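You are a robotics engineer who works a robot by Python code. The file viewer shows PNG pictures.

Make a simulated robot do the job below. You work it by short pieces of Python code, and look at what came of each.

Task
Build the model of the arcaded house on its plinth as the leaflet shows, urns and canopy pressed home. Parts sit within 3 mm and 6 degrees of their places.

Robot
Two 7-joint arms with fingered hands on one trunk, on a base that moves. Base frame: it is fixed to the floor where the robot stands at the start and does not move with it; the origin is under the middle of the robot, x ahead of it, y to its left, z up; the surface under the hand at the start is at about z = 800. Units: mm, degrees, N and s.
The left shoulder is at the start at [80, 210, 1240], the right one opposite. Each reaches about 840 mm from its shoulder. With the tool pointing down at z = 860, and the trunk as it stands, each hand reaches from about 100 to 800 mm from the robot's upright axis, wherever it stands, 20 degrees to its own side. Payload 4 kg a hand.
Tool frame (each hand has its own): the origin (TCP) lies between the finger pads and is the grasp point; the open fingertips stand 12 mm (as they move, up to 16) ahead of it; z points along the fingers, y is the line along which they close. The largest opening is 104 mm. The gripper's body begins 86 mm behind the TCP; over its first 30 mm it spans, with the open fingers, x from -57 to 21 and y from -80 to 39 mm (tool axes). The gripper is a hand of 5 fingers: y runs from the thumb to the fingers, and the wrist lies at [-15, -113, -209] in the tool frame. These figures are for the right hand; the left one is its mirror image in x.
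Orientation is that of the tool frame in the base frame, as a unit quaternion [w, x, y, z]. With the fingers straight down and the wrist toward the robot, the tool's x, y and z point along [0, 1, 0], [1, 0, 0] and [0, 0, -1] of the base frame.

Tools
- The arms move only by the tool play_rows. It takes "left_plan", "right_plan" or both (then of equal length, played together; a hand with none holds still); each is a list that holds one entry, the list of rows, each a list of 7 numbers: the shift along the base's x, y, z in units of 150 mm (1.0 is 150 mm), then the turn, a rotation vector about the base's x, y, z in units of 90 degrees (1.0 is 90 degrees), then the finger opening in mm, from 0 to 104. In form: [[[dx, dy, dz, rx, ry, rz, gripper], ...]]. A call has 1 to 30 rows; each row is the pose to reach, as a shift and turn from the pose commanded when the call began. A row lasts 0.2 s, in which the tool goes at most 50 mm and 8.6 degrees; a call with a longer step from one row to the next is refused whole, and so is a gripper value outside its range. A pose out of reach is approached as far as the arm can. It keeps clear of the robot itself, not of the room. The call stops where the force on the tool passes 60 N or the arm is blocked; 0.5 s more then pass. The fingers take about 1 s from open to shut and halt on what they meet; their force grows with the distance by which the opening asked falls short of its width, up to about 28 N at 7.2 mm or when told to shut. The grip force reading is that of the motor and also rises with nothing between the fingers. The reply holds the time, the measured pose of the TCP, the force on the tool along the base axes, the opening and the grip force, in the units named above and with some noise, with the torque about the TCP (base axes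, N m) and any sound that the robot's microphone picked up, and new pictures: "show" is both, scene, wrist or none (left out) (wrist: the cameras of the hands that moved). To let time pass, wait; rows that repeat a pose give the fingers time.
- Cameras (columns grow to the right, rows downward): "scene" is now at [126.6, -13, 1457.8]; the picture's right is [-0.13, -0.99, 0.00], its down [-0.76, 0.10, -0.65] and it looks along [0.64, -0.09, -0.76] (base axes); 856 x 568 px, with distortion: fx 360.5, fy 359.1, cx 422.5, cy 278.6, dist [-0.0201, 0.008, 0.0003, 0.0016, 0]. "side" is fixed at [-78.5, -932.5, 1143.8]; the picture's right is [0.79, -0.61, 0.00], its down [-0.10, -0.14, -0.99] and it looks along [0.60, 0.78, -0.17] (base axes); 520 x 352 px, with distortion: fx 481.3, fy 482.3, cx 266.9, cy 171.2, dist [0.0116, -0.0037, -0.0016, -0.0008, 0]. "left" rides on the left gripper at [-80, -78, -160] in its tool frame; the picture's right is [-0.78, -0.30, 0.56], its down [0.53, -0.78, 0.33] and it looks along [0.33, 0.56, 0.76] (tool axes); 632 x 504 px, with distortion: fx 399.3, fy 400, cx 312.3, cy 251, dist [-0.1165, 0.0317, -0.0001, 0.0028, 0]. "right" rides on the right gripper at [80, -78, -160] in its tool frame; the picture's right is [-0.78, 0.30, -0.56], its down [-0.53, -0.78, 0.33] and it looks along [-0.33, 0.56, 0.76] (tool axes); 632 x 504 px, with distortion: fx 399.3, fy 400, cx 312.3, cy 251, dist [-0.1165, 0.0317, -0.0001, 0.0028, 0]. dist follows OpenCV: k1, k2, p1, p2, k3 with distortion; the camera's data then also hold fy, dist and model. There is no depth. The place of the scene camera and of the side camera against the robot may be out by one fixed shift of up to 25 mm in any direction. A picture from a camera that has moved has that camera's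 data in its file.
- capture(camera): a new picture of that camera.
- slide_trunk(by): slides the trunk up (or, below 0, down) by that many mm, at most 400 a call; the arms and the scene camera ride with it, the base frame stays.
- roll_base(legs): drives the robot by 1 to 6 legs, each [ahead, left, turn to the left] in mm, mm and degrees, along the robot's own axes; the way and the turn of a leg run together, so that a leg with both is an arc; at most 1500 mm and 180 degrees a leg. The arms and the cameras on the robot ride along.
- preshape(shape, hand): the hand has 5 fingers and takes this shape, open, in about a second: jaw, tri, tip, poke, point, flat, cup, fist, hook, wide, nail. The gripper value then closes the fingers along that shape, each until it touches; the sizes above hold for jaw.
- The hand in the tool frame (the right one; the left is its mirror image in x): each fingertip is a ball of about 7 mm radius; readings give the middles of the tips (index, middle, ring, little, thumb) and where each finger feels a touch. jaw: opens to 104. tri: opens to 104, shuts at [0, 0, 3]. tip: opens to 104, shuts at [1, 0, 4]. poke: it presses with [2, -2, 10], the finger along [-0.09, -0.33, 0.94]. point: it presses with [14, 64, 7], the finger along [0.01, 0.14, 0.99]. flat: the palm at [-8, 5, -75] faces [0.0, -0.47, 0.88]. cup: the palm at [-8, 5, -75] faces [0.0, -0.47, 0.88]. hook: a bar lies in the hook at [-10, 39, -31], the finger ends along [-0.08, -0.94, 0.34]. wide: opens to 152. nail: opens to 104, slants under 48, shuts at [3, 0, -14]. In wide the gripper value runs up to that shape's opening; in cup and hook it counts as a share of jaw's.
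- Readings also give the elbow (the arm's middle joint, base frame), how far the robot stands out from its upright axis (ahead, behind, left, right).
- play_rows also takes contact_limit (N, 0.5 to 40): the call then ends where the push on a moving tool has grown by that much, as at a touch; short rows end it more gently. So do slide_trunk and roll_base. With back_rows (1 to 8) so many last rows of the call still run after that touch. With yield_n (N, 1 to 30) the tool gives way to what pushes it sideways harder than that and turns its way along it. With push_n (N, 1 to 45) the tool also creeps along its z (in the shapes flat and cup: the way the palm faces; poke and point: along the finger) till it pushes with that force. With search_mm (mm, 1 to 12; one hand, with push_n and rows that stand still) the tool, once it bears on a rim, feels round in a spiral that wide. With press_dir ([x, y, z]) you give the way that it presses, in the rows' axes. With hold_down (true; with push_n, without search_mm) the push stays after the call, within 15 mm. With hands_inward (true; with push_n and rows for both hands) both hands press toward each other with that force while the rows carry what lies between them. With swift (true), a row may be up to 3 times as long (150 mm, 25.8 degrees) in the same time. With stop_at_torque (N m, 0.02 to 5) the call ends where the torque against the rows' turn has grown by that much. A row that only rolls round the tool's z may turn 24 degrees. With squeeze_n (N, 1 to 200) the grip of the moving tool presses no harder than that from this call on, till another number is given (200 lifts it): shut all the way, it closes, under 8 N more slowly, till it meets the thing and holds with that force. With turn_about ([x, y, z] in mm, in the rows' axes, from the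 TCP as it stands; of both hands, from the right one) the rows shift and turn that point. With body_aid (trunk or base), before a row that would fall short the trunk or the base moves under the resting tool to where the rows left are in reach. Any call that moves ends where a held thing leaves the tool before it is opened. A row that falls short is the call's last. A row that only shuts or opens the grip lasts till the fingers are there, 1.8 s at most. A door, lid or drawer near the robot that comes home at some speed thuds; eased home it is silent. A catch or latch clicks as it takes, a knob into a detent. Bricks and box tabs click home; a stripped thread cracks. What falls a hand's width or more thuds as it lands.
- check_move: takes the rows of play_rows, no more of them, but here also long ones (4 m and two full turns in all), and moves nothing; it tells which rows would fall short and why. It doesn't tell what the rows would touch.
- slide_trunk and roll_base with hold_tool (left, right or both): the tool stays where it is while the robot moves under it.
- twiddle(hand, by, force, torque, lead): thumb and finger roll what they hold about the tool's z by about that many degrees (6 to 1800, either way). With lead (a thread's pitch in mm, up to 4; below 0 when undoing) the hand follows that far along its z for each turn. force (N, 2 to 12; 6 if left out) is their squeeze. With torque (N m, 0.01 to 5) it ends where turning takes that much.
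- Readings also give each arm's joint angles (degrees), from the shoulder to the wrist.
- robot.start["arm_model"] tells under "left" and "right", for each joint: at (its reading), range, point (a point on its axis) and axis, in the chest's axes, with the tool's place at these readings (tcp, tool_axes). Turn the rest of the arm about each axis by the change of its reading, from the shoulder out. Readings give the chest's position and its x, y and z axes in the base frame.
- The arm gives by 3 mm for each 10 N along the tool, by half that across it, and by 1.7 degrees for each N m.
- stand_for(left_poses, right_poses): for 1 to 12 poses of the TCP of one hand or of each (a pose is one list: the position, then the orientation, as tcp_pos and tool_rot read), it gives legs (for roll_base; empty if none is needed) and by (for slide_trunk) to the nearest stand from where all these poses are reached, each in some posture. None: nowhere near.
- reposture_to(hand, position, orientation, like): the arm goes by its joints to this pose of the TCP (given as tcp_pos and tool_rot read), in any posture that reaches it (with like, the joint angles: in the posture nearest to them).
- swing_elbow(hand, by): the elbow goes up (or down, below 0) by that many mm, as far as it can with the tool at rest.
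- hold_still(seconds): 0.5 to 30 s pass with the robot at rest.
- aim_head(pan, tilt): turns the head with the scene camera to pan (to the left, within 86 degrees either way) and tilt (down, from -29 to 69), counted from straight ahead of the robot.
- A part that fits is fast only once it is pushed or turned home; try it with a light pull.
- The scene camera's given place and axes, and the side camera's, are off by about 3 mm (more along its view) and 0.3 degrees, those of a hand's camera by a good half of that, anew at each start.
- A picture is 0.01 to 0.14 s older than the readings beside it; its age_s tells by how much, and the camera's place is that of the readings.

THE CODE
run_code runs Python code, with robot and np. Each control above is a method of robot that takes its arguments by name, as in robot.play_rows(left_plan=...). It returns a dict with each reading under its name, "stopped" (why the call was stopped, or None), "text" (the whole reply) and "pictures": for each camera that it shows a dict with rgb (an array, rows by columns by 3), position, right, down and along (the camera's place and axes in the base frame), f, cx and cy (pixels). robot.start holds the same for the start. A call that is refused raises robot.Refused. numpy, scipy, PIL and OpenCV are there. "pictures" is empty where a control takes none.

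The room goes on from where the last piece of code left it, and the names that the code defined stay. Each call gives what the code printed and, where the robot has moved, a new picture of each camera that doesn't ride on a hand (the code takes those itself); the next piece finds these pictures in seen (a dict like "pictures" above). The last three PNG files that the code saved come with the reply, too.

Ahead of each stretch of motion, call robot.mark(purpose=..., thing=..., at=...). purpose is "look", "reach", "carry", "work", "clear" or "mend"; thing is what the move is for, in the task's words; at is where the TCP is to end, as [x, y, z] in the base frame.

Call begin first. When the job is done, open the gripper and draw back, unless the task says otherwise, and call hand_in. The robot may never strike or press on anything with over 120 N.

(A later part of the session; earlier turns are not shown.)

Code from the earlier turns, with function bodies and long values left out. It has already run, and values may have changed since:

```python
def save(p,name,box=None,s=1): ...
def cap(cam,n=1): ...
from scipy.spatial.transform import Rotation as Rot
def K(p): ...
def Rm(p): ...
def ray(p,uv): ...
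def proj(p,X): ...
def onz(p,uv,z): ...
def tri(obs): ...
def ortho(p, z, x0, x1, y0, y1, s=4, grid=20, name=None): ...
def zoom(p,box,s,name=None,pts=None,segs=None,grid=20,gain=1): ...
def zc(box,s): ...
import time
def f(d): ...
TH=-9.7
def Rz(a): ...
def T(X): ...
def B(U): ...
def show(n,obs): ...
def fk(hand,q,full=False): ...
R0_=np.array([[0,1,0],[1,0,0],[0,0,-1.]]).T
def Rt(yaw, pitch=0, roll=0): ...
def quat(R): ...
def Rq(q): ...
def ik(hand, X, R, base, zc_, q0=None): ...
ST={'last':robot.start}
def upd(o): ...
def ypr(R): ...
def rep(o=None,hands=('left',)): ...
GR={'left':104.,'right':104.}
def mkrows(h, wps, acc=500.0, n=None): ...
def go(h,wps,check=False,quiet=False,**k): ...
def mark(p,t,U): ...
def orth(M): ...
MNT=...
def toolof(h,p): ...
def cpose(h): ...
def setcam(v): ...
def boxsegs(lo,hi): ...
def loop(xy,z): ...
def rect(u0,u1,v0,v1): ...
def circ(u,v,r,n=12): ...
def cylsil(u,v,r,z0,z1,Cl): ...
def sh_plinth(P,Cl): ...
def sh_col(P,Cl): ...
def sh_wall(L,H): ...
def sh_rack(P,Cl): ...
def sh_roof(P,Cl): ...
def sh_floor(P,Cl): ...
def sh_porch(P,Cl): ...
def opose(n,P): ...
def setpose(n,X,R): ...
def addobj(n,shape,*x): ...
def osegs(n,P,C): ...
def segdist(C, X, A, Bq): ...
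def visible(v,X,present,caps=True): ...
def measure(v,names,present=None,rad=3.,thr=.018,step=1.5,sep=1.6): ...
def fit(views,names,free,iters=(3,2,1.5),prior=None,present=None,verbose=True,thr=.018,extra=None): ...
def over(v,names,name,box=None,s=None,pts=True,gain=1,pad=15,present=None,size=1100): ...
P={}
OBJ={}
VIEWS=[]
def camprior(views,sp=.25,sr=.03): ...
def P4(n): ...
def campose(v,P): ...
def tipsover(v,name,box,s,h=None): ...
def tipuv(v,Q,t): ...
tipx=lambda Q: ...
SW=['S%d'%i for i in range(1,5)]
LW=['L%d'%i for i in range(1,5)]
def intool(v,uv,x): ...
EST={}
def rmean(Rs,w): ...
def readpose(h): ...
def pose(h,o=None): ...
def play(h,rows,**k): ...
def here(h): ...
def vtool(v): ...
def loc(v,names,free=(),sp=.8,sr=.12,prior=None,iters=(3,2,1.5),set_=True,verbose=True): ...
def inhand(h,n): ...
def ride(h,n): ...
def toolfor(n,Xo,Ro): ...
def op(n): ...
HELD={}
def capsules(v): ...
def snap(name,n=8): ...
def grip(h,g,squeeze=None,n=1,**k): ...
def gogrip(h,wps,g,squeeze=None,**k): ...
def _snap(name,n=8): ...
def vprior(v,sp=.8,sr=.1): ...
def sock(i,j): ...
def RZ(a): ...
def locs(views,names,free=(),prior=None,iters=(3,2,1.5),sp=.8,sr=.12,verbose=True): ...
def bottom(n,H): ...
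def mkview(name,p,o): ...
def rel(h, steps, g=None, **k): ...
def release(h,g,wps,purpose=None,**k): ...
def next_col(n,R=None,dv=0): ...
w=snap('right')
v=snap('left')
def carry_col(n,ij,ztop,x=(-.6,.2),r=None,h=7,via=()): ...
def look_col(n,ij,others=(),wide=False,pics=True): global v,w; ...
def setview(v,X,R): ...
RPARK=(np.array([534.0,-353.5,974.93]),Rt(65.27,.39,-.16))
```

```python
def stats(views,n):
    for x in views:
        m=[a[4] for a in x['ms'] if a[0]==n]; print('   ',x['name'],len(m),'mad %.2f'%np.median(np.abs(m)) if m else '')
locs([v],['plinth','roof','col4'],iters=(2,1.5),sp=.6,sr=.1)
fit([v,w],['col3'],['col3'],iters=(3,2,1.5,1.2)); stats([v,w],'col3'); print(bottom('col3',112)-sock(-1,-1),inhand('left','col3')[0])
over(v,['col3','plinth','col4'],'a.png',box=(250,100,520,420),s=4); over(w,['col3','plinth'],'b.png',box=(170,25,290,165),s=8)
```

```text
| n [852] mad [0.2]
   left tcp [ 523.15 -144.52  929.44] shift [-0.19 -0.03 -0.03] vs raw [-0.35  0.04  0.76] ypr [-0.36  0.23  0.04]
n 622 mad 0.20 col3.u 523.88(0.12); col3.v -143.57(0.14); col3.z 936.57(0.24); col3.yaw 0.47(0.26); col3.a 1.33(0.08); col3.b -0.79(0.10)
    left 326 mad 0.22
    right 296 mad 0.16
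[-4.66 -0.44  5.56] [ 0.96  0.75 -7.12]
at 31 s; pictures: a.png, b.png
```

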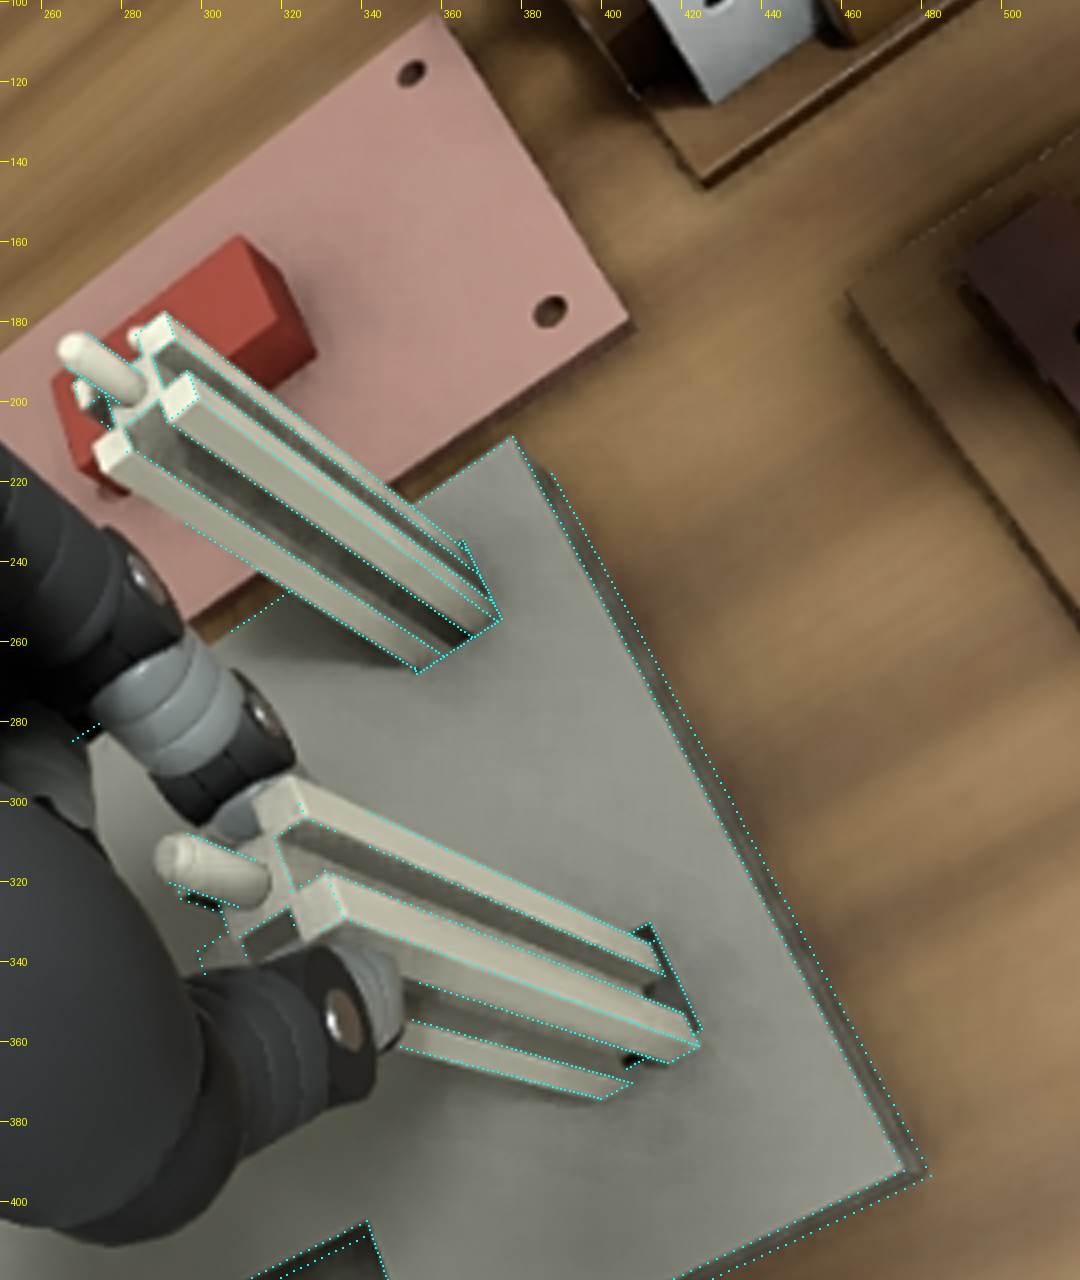

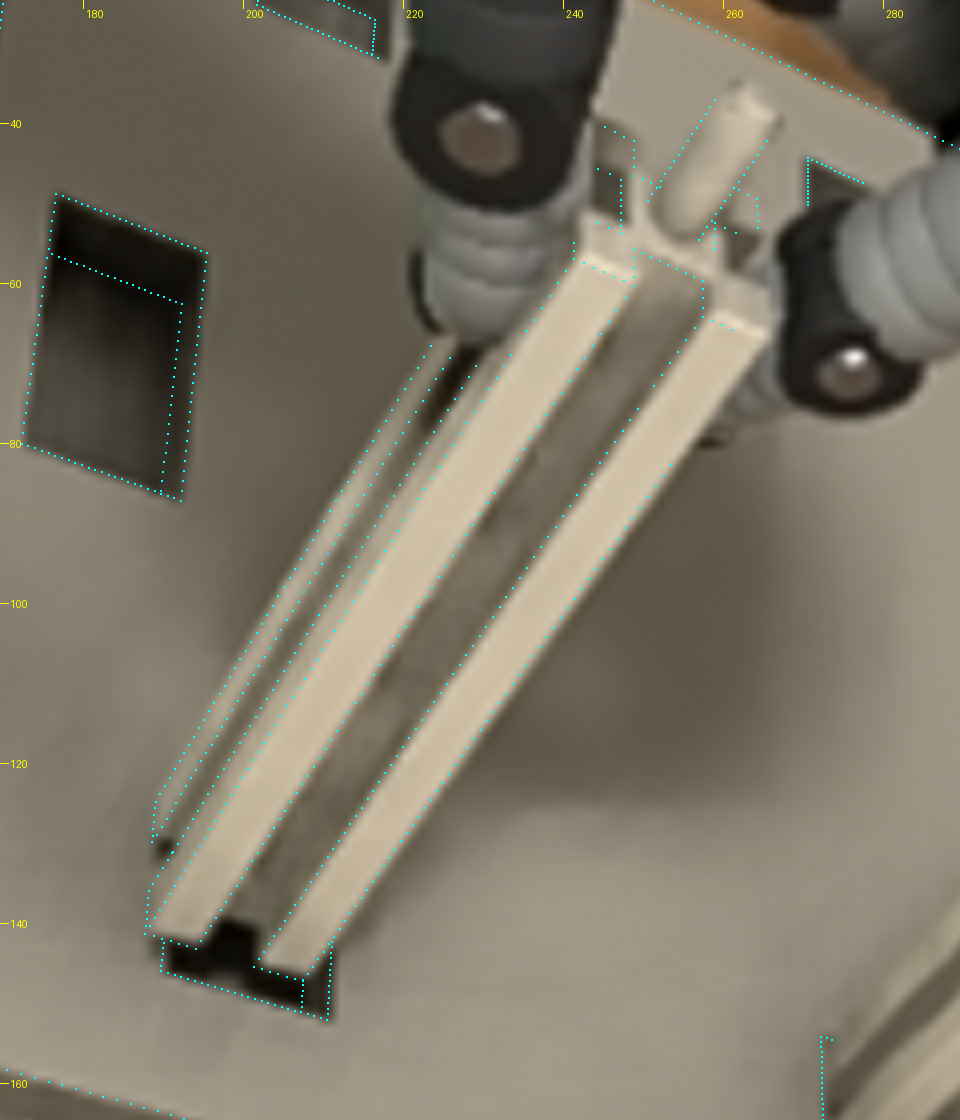

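```python
_shp=sh_plinth; _shr=sh_roof; _shf=sh_floor
def toponly(f,zmin=-.01):
    def g(P,Cl):
        S,Bx=f(P,Cl); return [s for s in S if min(s[0][2],s[1][2])>=zmin],Bx
    return g
OBJ['plinth']=toponly(_shp); OBJ['roof']=toponly(_shr); OBJ['floor']=toponly(_shf); OBJ['rack']=toponly(sh_rack)
print([(x['id'],x['name'],x['o']['time']) for x in VIEWS[15:]])
keep=dict(P)
addobj('cA',sh_col,*op('col3')); addobj('cB',sh_col,617.66,-145.01,940.92,-4.3,1.98,-1.46); addobj('cC',sh_col,614.89,-146.56,933.7,.4,.04,.15); addobj('colR',sh_col,866.5,129.7,915.6,0); addobj('colR3',sh_col,866.8,179.86,915.5,0)
base=['plinth','roof','floor','porch','rack','col1','col2']+SW+LW
for x in VIEWS[:14]: x['present']=base+['colR','colR3']
VIEWS[14]['present']=base+['colR3']
for i in (15,16,17): VIEWS[i]['present']=base+['colR3','cB']
for i in (18,19): VIEWS[i]['present']=base+['colR3','cC']
v['present']=w['present']=base+['col4','cA']
BV=[VIEWS[i] for i in (0,1,2,3,4,5,6,7,12,13,14,15,16,17,18,19)]+[v,w]
nm=['plinth','roof','floor','porch','rack','col1','col2','colR3','colR']
pr=camprior(BV,.6,.07); pr.update({'col4.a':(0,.1),'col4.b':(0,.1)})
t0=time.time()
sd=fit(BV,nm+['cA','cB','cC','col4'],sum([P4(n) for n in nm],[])+['cA','cB','cC','col4','g0.u','g0.v','g0.yaw','ca','cg','cH','sh','su','sv','pl_w','pl_u0','pl_u1']+[k for k in pr if '.c' in k],iters=(2,1.5),prior=pr,extra=tipx,verbose=False)
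print(time.time()-t0); print('; '.join('%s %.2f(%.2f)'%(k,P[k],sd[k]) for k in sd if k[0]!='v'))
for x in BV: print(x['id'],x['name'],np.array([P[x['id']+'.c%d'%j] for j in range(6)]),'%.2f'%np.median([abs(m[4]) for m in x['ms']]))
for n,ij in (('cA',(-1,-1)),('cB',(1,-1)),('cC',(1,-1)),('col4',(1,-1))): print(n,bottom(n,P['cH'])-sock(*ij))
```

```text
[('v15', 'left', 16.9), ('v16', 'right', 16.9), ('v17', 'side', 16.9), ('v18', 'left', 17.9), ('v19', 'right', 17.9), ('v20', 'left', 19.7), ('v21', 'right', 19.7), ('v22', 'right', 26.7), ('v23', 'left', 26.7), ('v24', 'left', 31.0), ('v25', 'right', 31.0)]
29.491729736328125
plinth.u 571.22(0.36); plinth.v -59.96(0.33); plinth.z 819.25(0.49); plinth.yaw -0.03(0.05); roof.u 720.76(0.36); roof.v -108.47(0.33); roof.z 805.14(0.49); roof.yaw -0.76(0.06); floor.u 546.17(0.45); floor.v 197.21(0.36); floor.z 804.93(0.51); floor.yaw 2.03(0.07); porch.u 855.31(0.40); porch.v 54.75(0.37); porch.z 864.89(0.51); porch.yaw 4.55(0.14); rack.u 666.37(0.38); rack.v 9.93(0.34); rack.z 813.01(0.50); rack.yaw -0.03(0.06); col1.u 866.57(0.53); col1.v 279.55(0.44); col1.z 915.45(0.63); col1.yaw 0.45(0.50); col2.u 866.48(0.49); col2.v 229.59(0.41); col2.z 915.56(0.60); col2.yaw 0.26(0.43); colR3.u 866.47(0.46); colR3.v 179.66(0.39); colR3.z 915.59(0.58); colR3.yaw 0.25(0.43); colR.u 866.22(0.43); colR.v 129.55(0.38); colR.z 915.92(0.57); colR.yaw -0.19(0.28); cA.u 523.51(0.39); cA.v -144.89(0.41); cA.z 938.67(0.59); cA.yaw 0.39(0.23); cA.a 1.12(0.11); cA.b -0.45(0.13); cB.u 617.57(0.42); cB.v -145.29(0.40); cB.z 941.20(0.61); cB.yaw -4.27(0.25); cB.a 1.77(0.17); cB.b -1.20(0.20); cC.u 614.84(0.45); cC.v -146.88(0.44); cC.z 934.72(0.67); cC.yaw 0.39(0.25); cC.a 0.03(0.26); cC.b 0.33(0.29); col4.u 616.80(0.41); col4.v -144.35(0.36); col4.z 921.58(0.54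); col4.yaw -0.43(0.32); col4.a -0.03(0.08); col4.b -0.01(0.07); g0.u 0.61(0.42); g0.v 0.17(0.46); g0.yaw 0.10(0.04); ca 9.79(0.01); cg 3.59(0.02); cH 112.24(0.50); sh 10.39(0.03); su 89.91(0.09); sv 169.78(0.11); pl_w 114.88(0.05); pl_u0 -89.94(0.06); pl_u1 69.92(0.08); right.c0 -0.68(0.27); right.c1 0.85(0.30); right.c2 2.03(0.54); right.c3 0.01(0.04); right.c4 0.07(0.04); right.c5 -0.16(0.05); side.c0 -9.05(1.31); side.c1 10.94(1.17); side.c2 0.81(1.60); side.c3 0.18(0.07); side.c4 -0.06(0.08); side.c5 -0.00(0.07); left.c0 -1.09(0.28); left.c1 -0.75(0.26); left.c2 -1.22(0.55); left.c3 0.21(0.04); left.c4 -0.00(0.04); left.c5 0.00(0.05); scene.c0 -0.46(1.12); scene.c1 15.40(1.09); scene.c2 5.42(0.74); scene.c3 -0.07(0.08); scene.c4 -0.13(0.08); scene.c5 0.06(0.07)
v0 left [-0.22  0.27 -0.26  0.03  0.02 -0.02] 0.12
v1 right [ 0.47 -0.21  0.44 -0.01 -0.05  0.06] 0.08
v2 right [-0.21  0.19  0.27  0.02  0.02 -0.02] 0.15
v3 left [-0.33  0.82  0.78  0.05  0.03 -0.04] 0.10
v4 right [-0.18  1.05  1.16  0.04  0.04  0.07] 0.11
v5 scene [-0.2   0.13 -0.15  0.    0.01 -0.04] 0.16
v6 scene [ 0.2  -0.13  0.15 -0.01 -0.02  0.04] 0.12
v7 side [-0.07  0.04 -0.04  0.01  0.01 -0.01] 0.13
v12 left [ 0.38 -0.21  0.55  0.02 -0.    0.12] 0.09
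v13 left [ 0.15  0.19 -0.41  0.05 -0.05 -0.06] 0.16
v14 left [-0.25 -0.3  -0.07 -0.01 -0.   -0.  ] 0.12
v15 left [-0.58 -0.08 -0.71 -0.03  0.03  0.04] 0.14
v16 right [-0.   -0.19 -0.02 -0.05  0.03 -0.03] 0.09
v17 side [ 0.07 -0.05  0.04  0.01 -0.01  0.01] 0.13
v18 left [ 0.3  -0.8   0.19 -0.01 -0.01 -0.01] 0.13
v19 right [-0.13 -0.27 -0.   -0.04  0.02 -0.03] 0.11
v24 left [-0.41 -0.26 -0.51 -0.09  0.04 -0.04] 0.18
v25 right [-0.77 -0.52 -1.15  0.05  0.01 -0.06] 0.14
cA [-4.86 -0.85  7.21]
cB [-2.23 -2.39  9.8 ]
cC [-1.4  -1.25  3.24]
col4 [ 0.68  0.61 -9.91]
at 31 s; pictures: none, as the robot has not moved
```

```python
setpose('col3',*opose('cA',P))
for n in ('cA','cB','cC','colR','colR3'): del OBJ[n]
for x in VIEWS:
    if 'present' in x: x['present']=[n for n in x['present'] if n in OBJ]
P['cH']=112.1
def sock(i,j):
    X,R=opose('plinth',P); return X+R@np.array([P['su']/2*i,P['sv']/2*j,0])
def vprior(v,sp=.6,sr=.1):
    if 'cp' not in v: v['cp']=[P[v['id']+'.c%d'%i]*(.6 if v['name'] in MNT else 0) for i in range(6)]
    return {v['id']+'.c%d'%i:(v['cp'][i],sp if i<3 else sr) for i in range(6)}
for x in (v,w):
    x['tcp'],x['Rt']=vtool(x); EST[x['name']]=(B(x['tcp']),Rz(TH)@x['Rt'])
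HELD['col3']=inhand('left','col3'); print(HELD['col3'][0],here('left')[0],here('right')[0])
def look_col(n,ij,others=(),wide=False,pics=True):
    global v,w
    v=snap('left'); w=snap('right'); st=['plinth','roof','floor']+list(others)
    locs([v,w],st,iters=(4,3,2,1.5),verbose=False,sp=.7,sr=.1); ride('left',n)
    fit([v,w],[n],[n],iters=(5,4,3,2) if wide else (2.5,2),verbose=False)
    locs([v,w],st+[n],free=[n],iters=(1.5,1.2),sp=.7,sr=.1)
    e=bottom(n,P['cH'])-sock(*ij); HELD[n]=inhand('left',n); print('bottom-socket',e,'inhand',HELD[n][0])
    if pics:
        over(v,[n,'plinth'],'a.png',box=(280,280,450,400),s=6); q=proj(w,[bottom(n,112),op(n)[:3]]); over(w,[n,'plinth'],'b.png',box=(int(q[:,0].min()-20),int(max(0,q[:,1].min()-25)),int(q[:,0].max()+25),int(q[:,1].max()+20)),s=6)
    return e
def align_col(n,ij,h=3.):
    Xt,Rt_=toolfor(n,sock(*ij)+[0,0,P['cH']+h],Rz(P['plinth.yaw'])); go('left',[(Xt,Rt_,0,25)]); ride('left',n)
align_col('col3',(-1,-1)); e=look_col('col3',(-1,-1),['col4'])
```

```text
[-0.3  -0.33 -9.14] [ 523.86 -144.58  929.53] [ 533.24 -353.89  975.23]
left t 31.7 uvz [ 525.8 -142.8  926.7] ypr [-0.7  0.9  0.4] F [ 0.3  0.5 -0.1] M [-0.02, -0.03, 0.02] gap 9.0 gf 5.5 stop None
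    left joints allow a turn about the tool's z of: [250.0, -130.0] / left_touch: [[-1.3, 9.5, 3.1], -, -, -, [-1.5, -8.7, 1.0]]
col3.u 525.61(0.17); col3.v -144.68(0.21); col3.z 935.31(0.33); col3.yaw -0.21(0.24); col3.a 0.28(0.09); col3.b 0.01(0.11) | n [1104, 1028] mad [0.16, 0.14]
   left tcp [ 526.09 -144.28  926.14] shift [ 0.09 -0.02  0.02] vs raw [-0.25 -0.81  0.26] ypr [-0.7   0.97  0.51]
   right tcp [ 532.94 -353.95  975.41] shift [-0.05  0.03 -0.05] vs raw [-1.72 -0.2   0.68] ypr [65.19  0.4  -0.23]
bottom-socket [-1.16  0.16  3.96] inhand [-0.33 -0.32 -9.18]
at 32 s; pictures: scene, side, a.png, b.png
```

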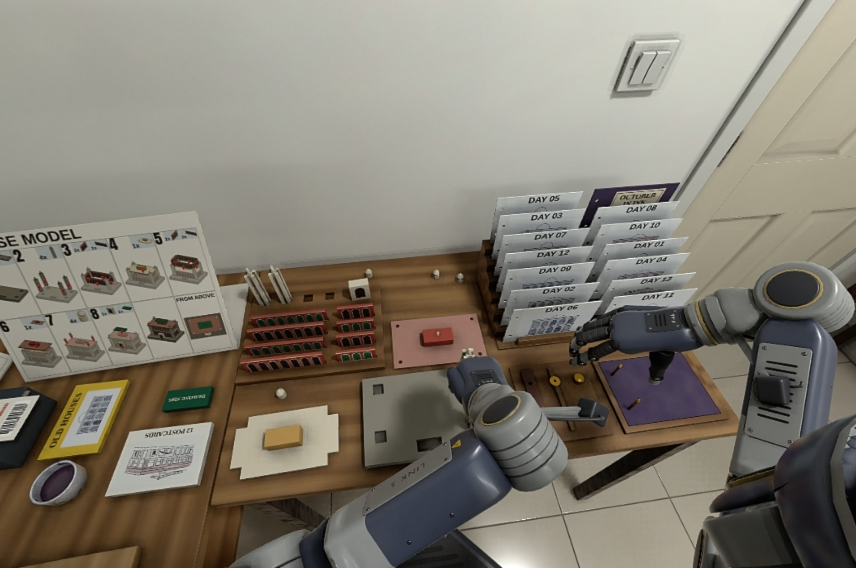

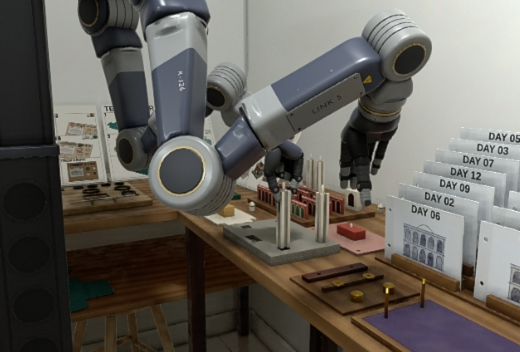

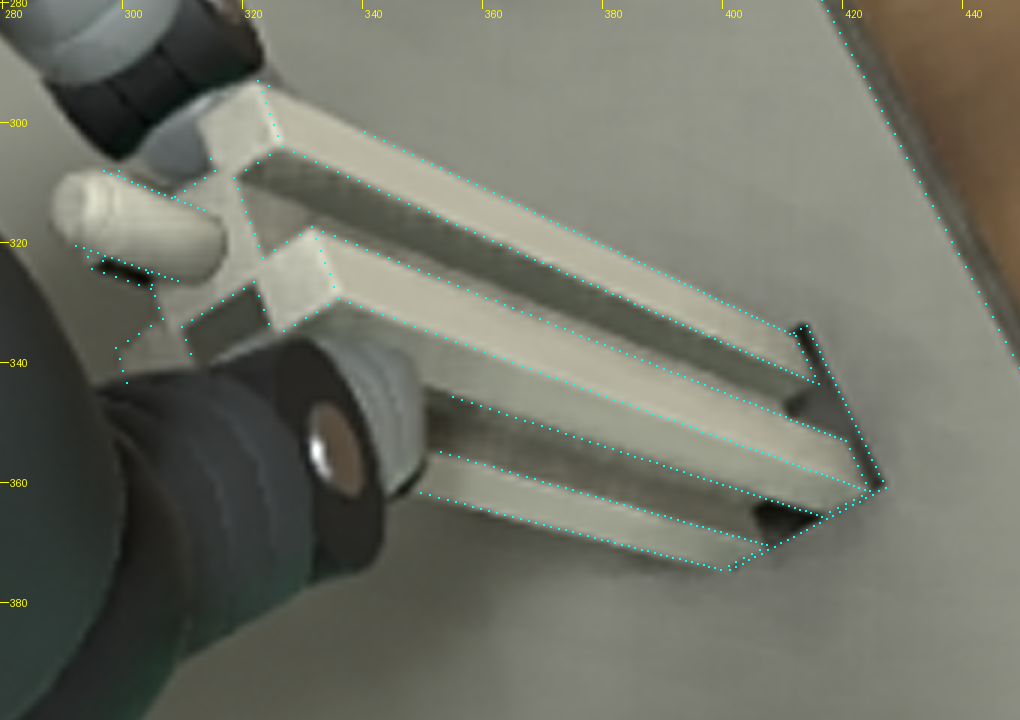

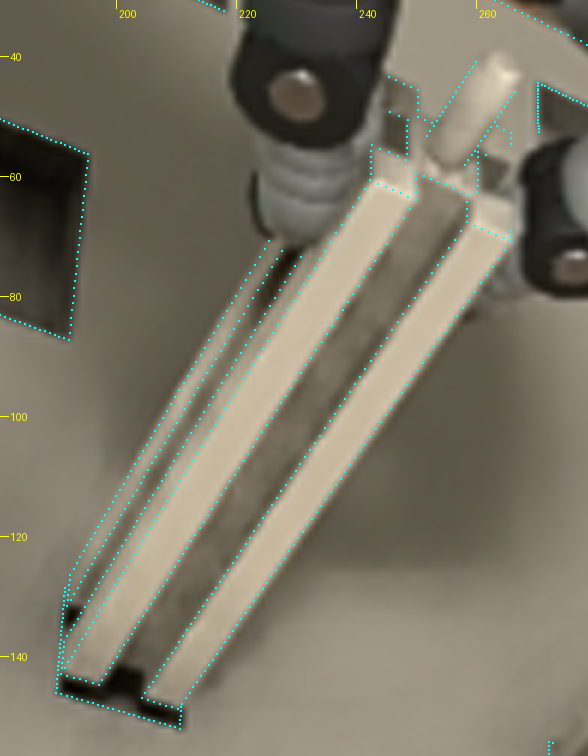

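```python
q=robot.capture(camera='left'); print(q['text'],{k:x for k,x in q['pictures']['left'].items() if k in('position','age_s')})
v0_=v; p=cap('left',8); print(np.abs(p['rgb'].astype(int)-v0_['rgb']).mean())
e=look_col('col3',(-1,-1),['col4'],pics=False)
```

```text
taken {'position': array([ 401.5, -296.6, 1083.2]), 'age_s': 0.053}
3.2981663569084456
col3.u 525.61(0.17); col3.v -144.66(0.21); col3.z 935.41(0.32); col3.yaw -0.24(0.24); col3.a 0.30(0.09); col3.b -0.01(0.11) | n [1104, 1033] mad [0.17, 0.14]
   left tcp [ 526.1  -144.26  926.24] shift [ 0.07 -0.02  0.03] vs raw [-0.24 -0.79  0.37] ypr [-0.71  0.95  0.49]
   right tcp [ 532.86 -353.95  975.46] shift [-0.02  0.04 -0.03] vs raw [-1.79 -0.21  0.73] ypr [65.18  0.4  -0.24]
bottom-socket [-1.2   0.15  4.07] inhand [-0.33 -0.33 -9.18]
at 32 s; pictures: none, as the robot has not moved
```

```python
def insert(h,dx,dy,depth,first=2.5,lim=3.5,step=3.):
    zs=[.4,min(first,1.6)]+list(np.linspace(first+1,depth,max(2,int(np.ceil((depth-first-1)/step))+1)))
    return rel(h,[(dx,dy,-z) for z in zs],contact_limit=lim)
o=insert('left',.65,-.1,13.8); ride('left','col3')
e=look_col('col3',(-1,-1),['col4'])
```

```text
left t 33.4 uvz [ 526.3 -145.   921.5] ypr [-0.7  0.8  0.4] F [-0.6  0.2  0.1] M [0.01, -0.01, -0.01] gap 9.7 gf 7.2 stop stopped in row 6 (left hand): the force on the tool changed by as much as was asked; the commanded pose now lies on the row's line, as far along as the tool got
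    left joints allow a turn about the tool's z of: [250.0, -130.0] / stopped in row 6 (left hand): the force on the tool changed by as much as was asked; the commanded pose now lies on the row's line, as far along as the tool got / left_touch: [[-1.5, 9.1, 2.4], -, -, -, [-0.7, -8.3, 1.4]]
col3.u 526.58(0.18); col3.v -145.28(0.22); col3.z 931.32(0.33); col3.yaw 0.55(0.25); col3.a -0.32(0.10); col3.b 0.12(0.13) | n [1073, 1001] mad [0.17, 0.13]
   left tcp [ 527.27 -144.98  921.74] shift [ 0.05 -0.02  0.02] vs raw [ 0.12 -0.22  0.36] ypr [-0.68  0.88  0.46]
   right tcp [ 533.01 -354.01  975.35] shift [-0.02  0.01 -0.04] vs raw [-1.79 -0.26  0.67] ypr [65.17  0.42 -0.22]
bottom-socket [ 0.98 -0.22 -0.03] inhand [-0.23 -0.54 -9.59]
at 33 s; pictures: scene, side, a.png, b.png
```

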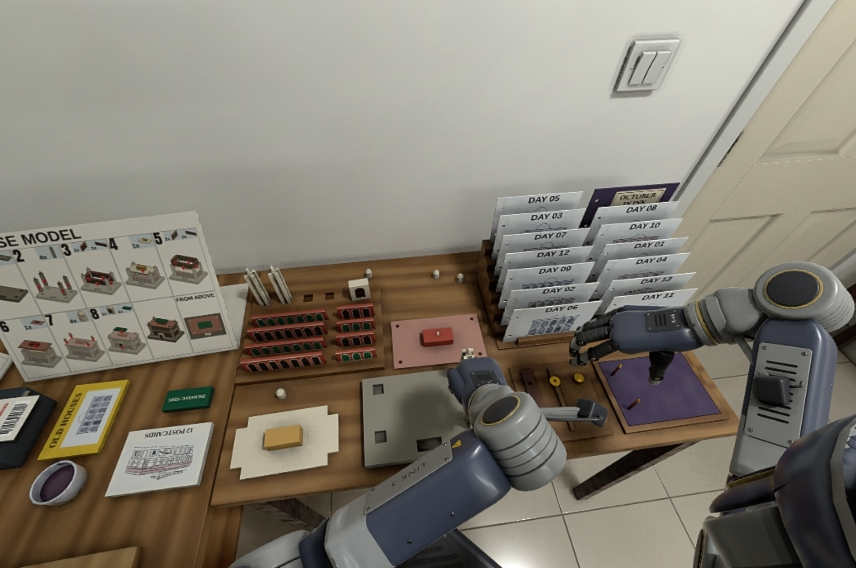

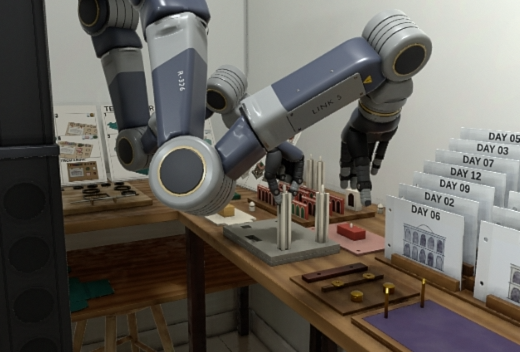

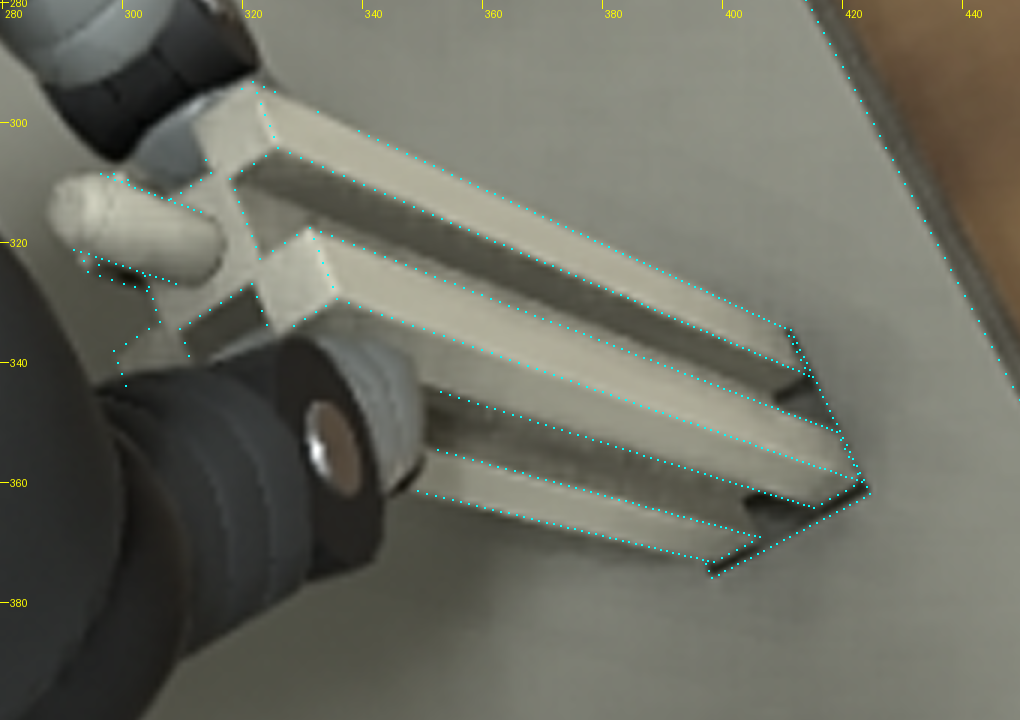

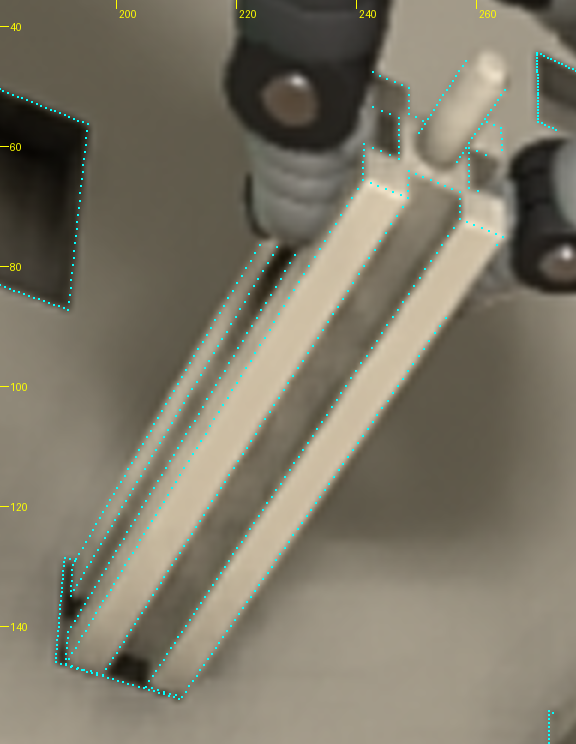

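```python
mark('mend','column',[526.2,-144.8,911.7])
dx,dy=-1.05,.2
o=rel('left',[(dx*.6,dy,1.0),(dx,dy,1.0),(dx,dy,0.2),(dx,dy,-1.5),(dx,dy,-4),(dx,dy,-7),(dx,dy,-10)],contact_limit=3); ride('left','col3')
e=look_col('col3',(-1,-1),['col4'])
```

```text
left t 35.0 uvz [ 526.5 -144.3  920.8] ypr [-0.7  0.9  0.4] F [0.2 1.  0.9] M [0.02, 0.02, 0.0] gap 9.6 gf 7.3 stop stopped in row 6 (left hand): the force on the tool changed by as much as was asked; the commanded pose now lies on the row's line, as far along as the tool got
    left joints allow a turn about the tool's z of: [250.0, -130.0] / stopped in row 6 (left hand): the force on the tool changed by as much as was asked; the commanded pose now lies on the row's line, as far along as the tool got / left_touch: [[0.7, 9.1, 3.5], -, -, -, [-0.8, -9.0, 1.6]]
col3.u 526.09(0.17); col3.v -145.04(0.21); col3.z 931.50(0.32); col3.yaw 0.90(0.25); col3.a 0.73(0.10); col3.b 0.64(0.11) | n [1074, 1012] mad [0.17, 0.15]
   left tcp [ 526.48 -144.55  921.6 ] shift [ 0.04 -0.01  0.  ] vs raw [-0.05 -0.43  1.31] ypr [-0.68  0.95  0.44]
   right tcp [ 532.97 -353.96  975.39] shift [-0.06  0.01 -0.04] vs raw [-1.71 -0.28  0.67] ypr [65.18  0.42 -0.21]
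bottom-socket [-1.58  1.01  0.17] inhand [-0.42 -0.22 -9.91]
at 35 s; pictures: scene, side, a.png, b.png
```

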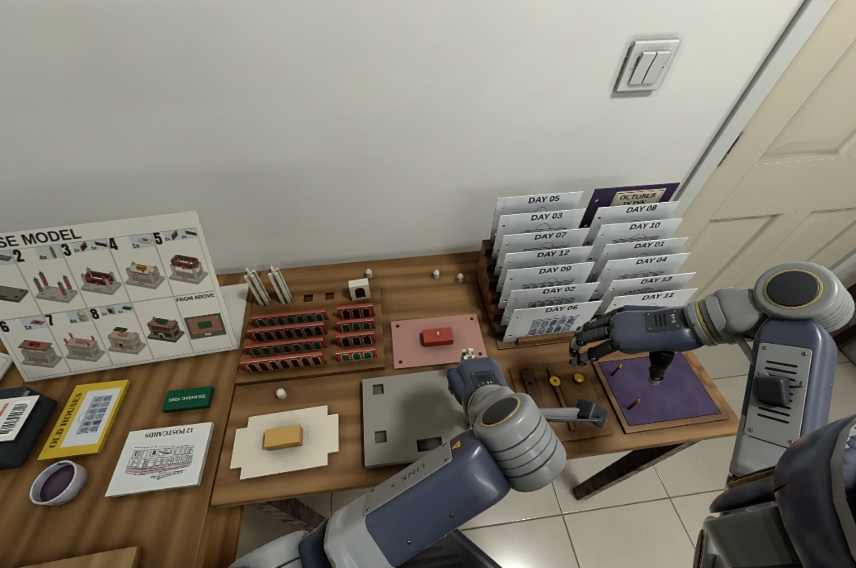

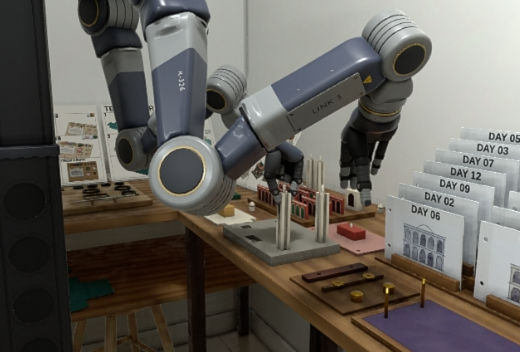

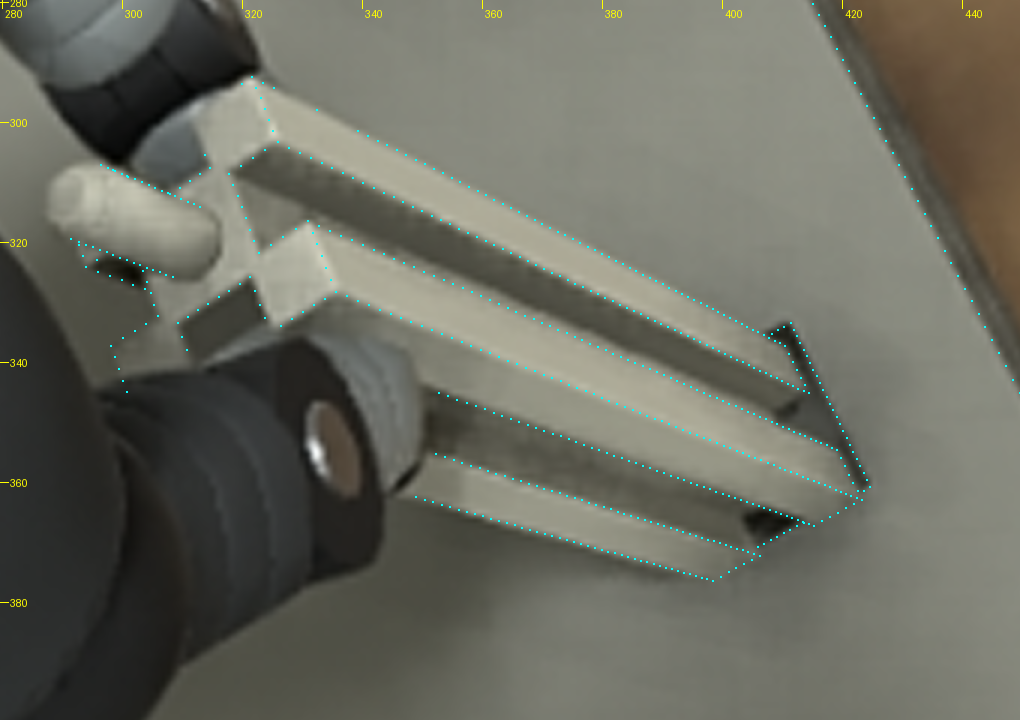

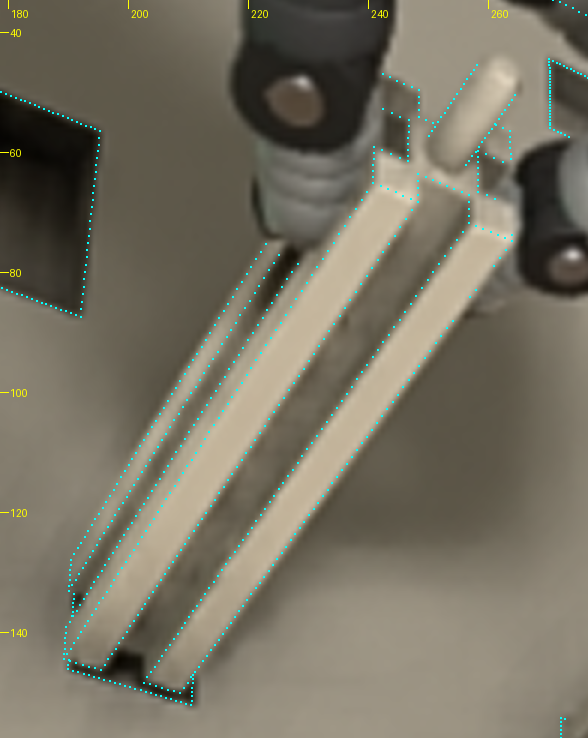

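```python
o=rel('left',[(0.5,0,1.3),(.9,-.1,1.6),(.9,-.1,1.6)]); ride('left','col3')
e=look_col('col3',(-1,-1),['col4'])
over(v,['col3','plinth'],'a.png',box=(385,322,440,385),s=14); over(w,['col3','plinth'],'b.png',box=(180,120,225,160),s=16)
```

```text
left t 35.9 uvz [ 527.1 -144.5  921.7] ypr [-0.7  0.8  0.4] F [-1.  -0.6 -0.3] M [0.0, -0.01, -0.01] gap 9.4 gf 5.9 stop None
    left joints allow a turn about the tool's z of: [250.0, -130.0] / left_touch: [[-0.3, 9.2, 3.3], -, -, -, [-1.4, -9.1, 0.7]]
col3.u 526.61(0.17); col3.v -144.75(0.21); col3.z 932.08(0.32); col3.yaw 0.60(0.24); col3.a 0.19(0.10); col3.b 0.63(0.11) | n [1079, 1015] mad [0.17, 0.13]
   left tcp [ 527.14 -144.33  922.61] shift [ 0.04 -0.02  0.  ] vs raw [-0.56  0.51  0.49] ypr [-0.67  0.89  0.45]
   right tcp [ 532.95 -353.99  975.46] shift [-0.02  0.01  0.01] vs raw [-1.71 -0.2   0.73] ypr [65.18  0.4  -0.22]
bottom-socket [0.   1.3  0.74] inhand [-0.36 -0.38 -9.48]
at 36 s; pictures: scene, side, a.png, b.png
```

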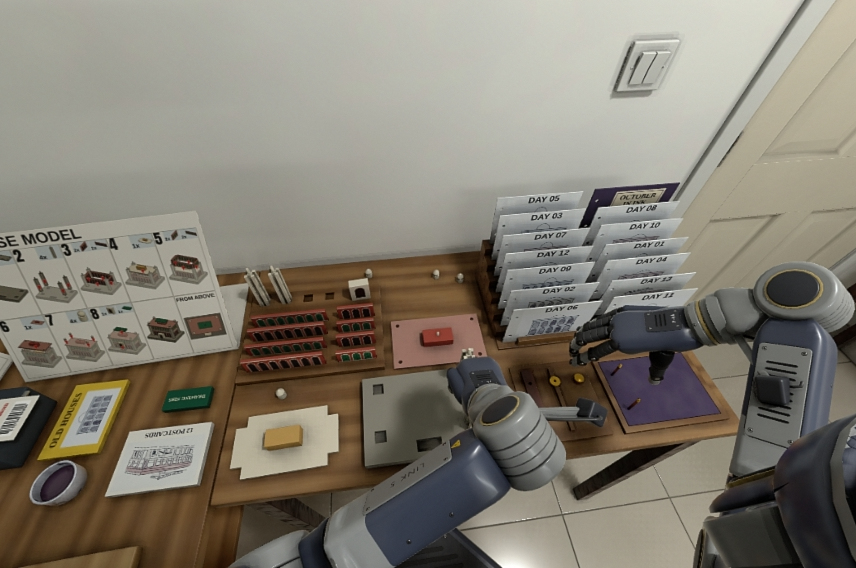

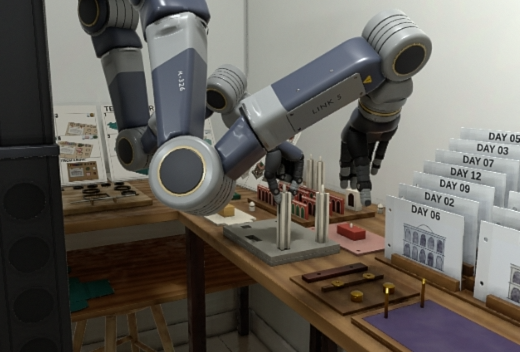

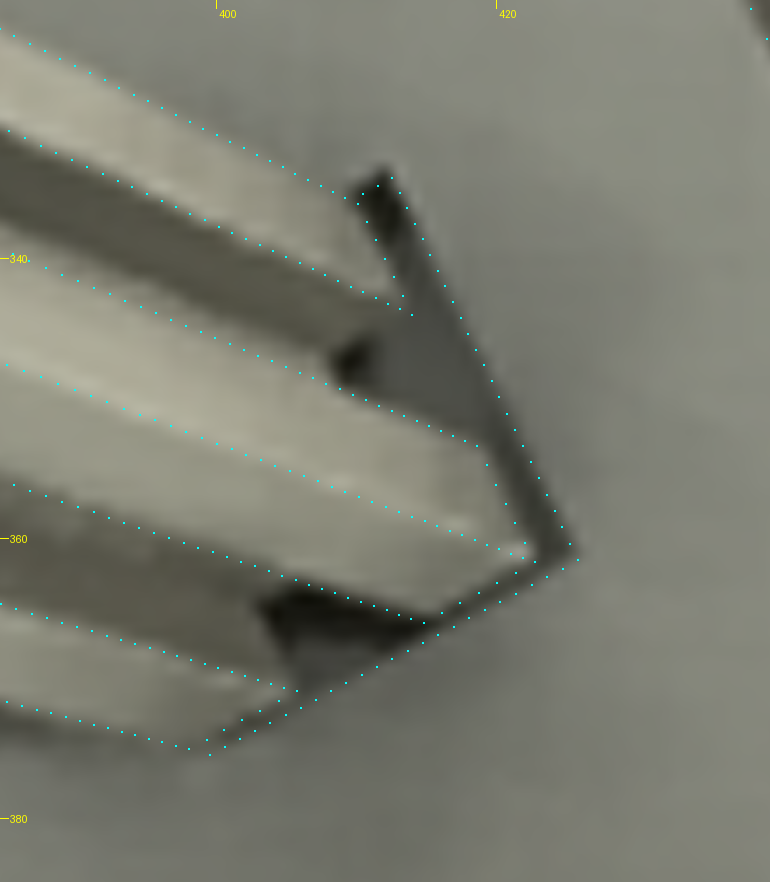

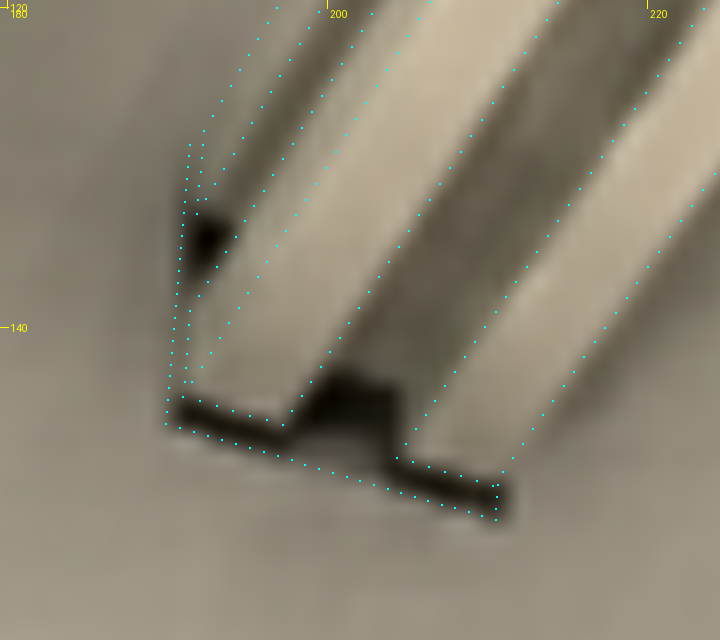

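```python
dx,dy=-.1,-1.4
o=rel('left',[(dx,dy,0.2),(dx,dy,0.1),(dx,dy,-.8),(dx,dy,-1.8),(dx,dy,-3.5),(dx,dy,-6),(dx,dy,-8.5),(dx,dy,-10.6)],contact_limit=2.5); ride('left','col3')
e=look_col('col3',(-1,-1),['col4'])
```

```text
left t 37.9 uvz [ 527.9 -145.1  912.4] ypr [-0.7  0.9  0.4] F [-0.3  0.6  0.3] M [-0.01, -0.01, -0.01] gap 9.4 gf 5.9 stop None
    left joints allow a turn about the tool's z of: [250.0, -130.0] / left_touch: [[-0.4, 9.0, 3.5], -, -, -, [-0.4, -8.8, 1.3]]
col3.u 526.92(0.19); col3.v -146.44(0.22); col3.z 921.92(0.36); col3.yaw 0.47(0.26); col3.a 0.20(0.15); col3.b 0.82(0.18) | n [1016, 981] mad [0.17, 0.14]
   left tcp [ 527.38 -146.04  912.6 ] shift [ 0.02 -0.01 -0.  ] vs raw [-0.9  -0.46  0.3 ] ypr [-0.71  0.91  0.49]
   right tcp [ 532.98 -353.92  975.5 ] shift [ 0.01  0.04 -0.  ] vs raw [-1.67 -0.22  0.71] ypr [65.19  0.4  -0.23]
bottom-socket [ 0.3  -0.02 -9.41] inhand [-0.34 -0.3  -9.33]
at 38 s; pictures: scene, side, a.png, b.png
```

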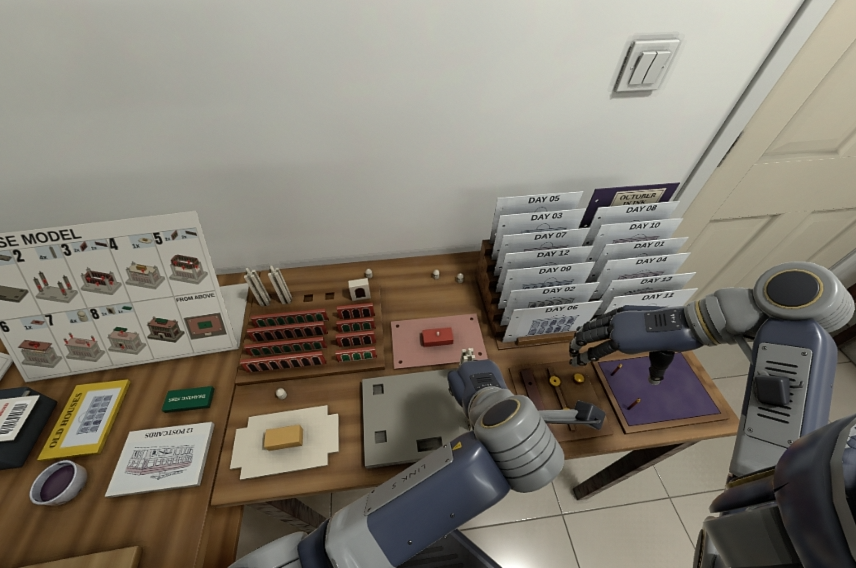

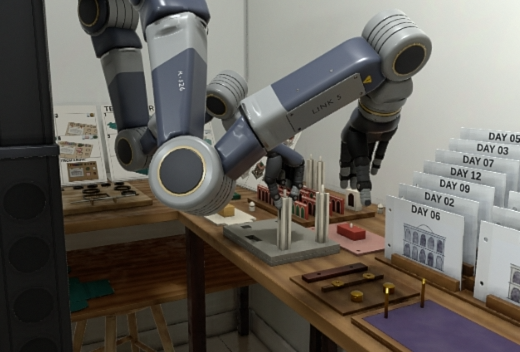

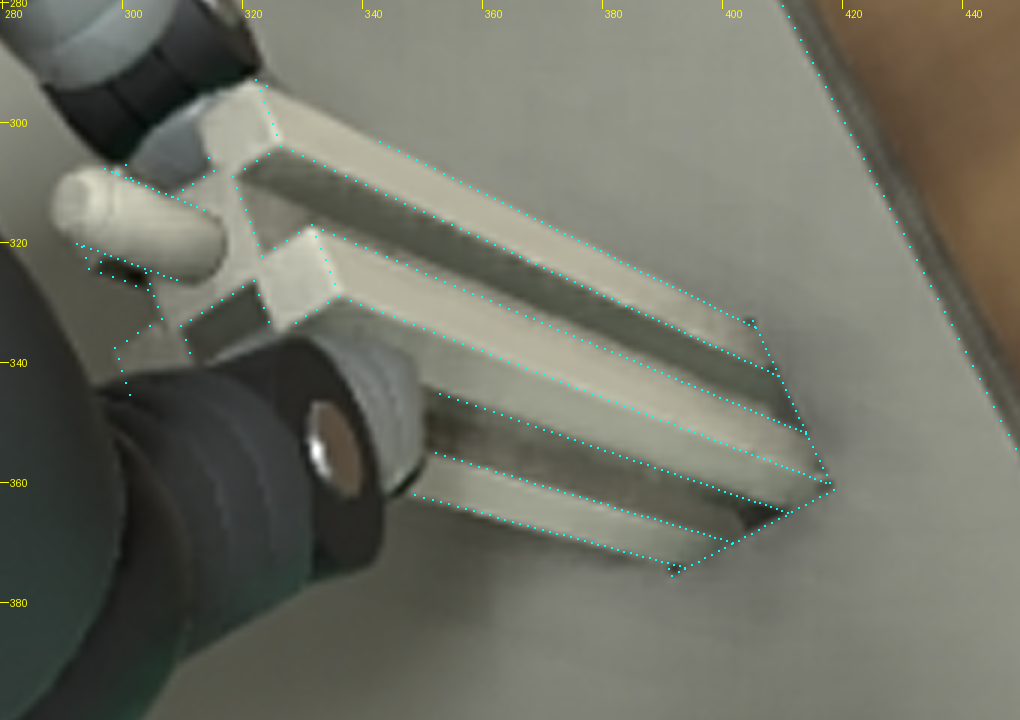

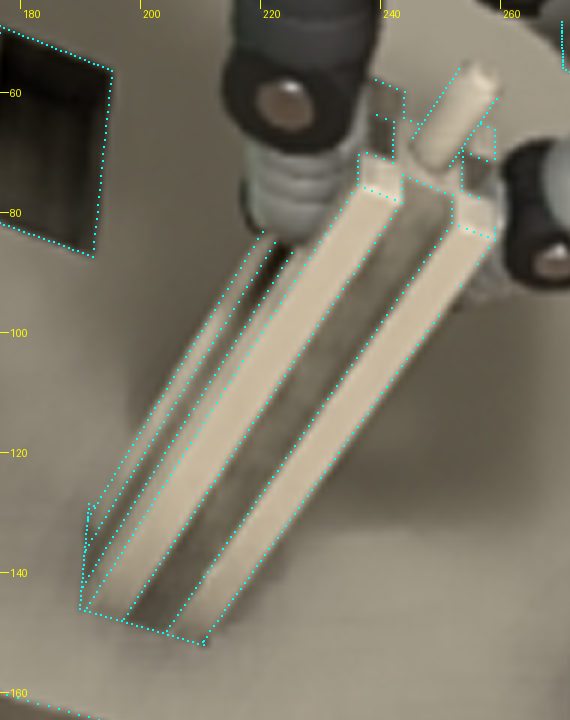

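```python
def settle_col(n,ij):
    S=sock(*ij); setpose(n,S+[0,0,P['cH']-10],Rz(P['plinth.yaw'])); HELD.pop(n,None)
def grasp_look(n,st):
    global v
    v=snap('left'); locs([v],st,iters=(4,3,2,1.5)); z=P[n+'.z']
    fit([v],[n],[n],prior={n+'.z':(z,.3)},iters=(4,3,2,1.5)); x=inhand('left',n)[0]; print('inhand',x); return x
next_col('col2'); settle_col('col3',(-1,-1))
x=grasp_look('col2',['porch','rack','S4','L4','L3','col1'])
save(v,'a.png',s=2)
```

```text
left t 45.0 uvz [866.1 231.2 907.6] ypr [0.  0.2 0. ] F [ 0.5 -0.   0.4] M [0.01, -0.04, -0.01] gap 16.7 gf 5.3 stop None
    left joints allow a turn about the tool's z of: [60.0, -90.0] / left_touch: [[-0.6, 5.7, 3.3], -, -, -, [-1.1, -10.8, 0.5]]
 | n [162] mad [0.4]
   left tcp [866.78 231.53 906.76] shift [ 0.54  1.   -0.78] vs raw [ 1.08  0.67 -0.76] ypr [-0.04  0.07  0.05]
n 284 mad 0.45 col2.u 865.13(0.19); col2.v 230.24(0.17); col2.z 915.53(0.29); col2.yaw 1.53(0.42); col2.a -0.61(0.35); col2.b -0.30(0.35)
inhand [-1.28 -1.64 -8.77]
at 45 s; pictures: scene, side, a.png
```

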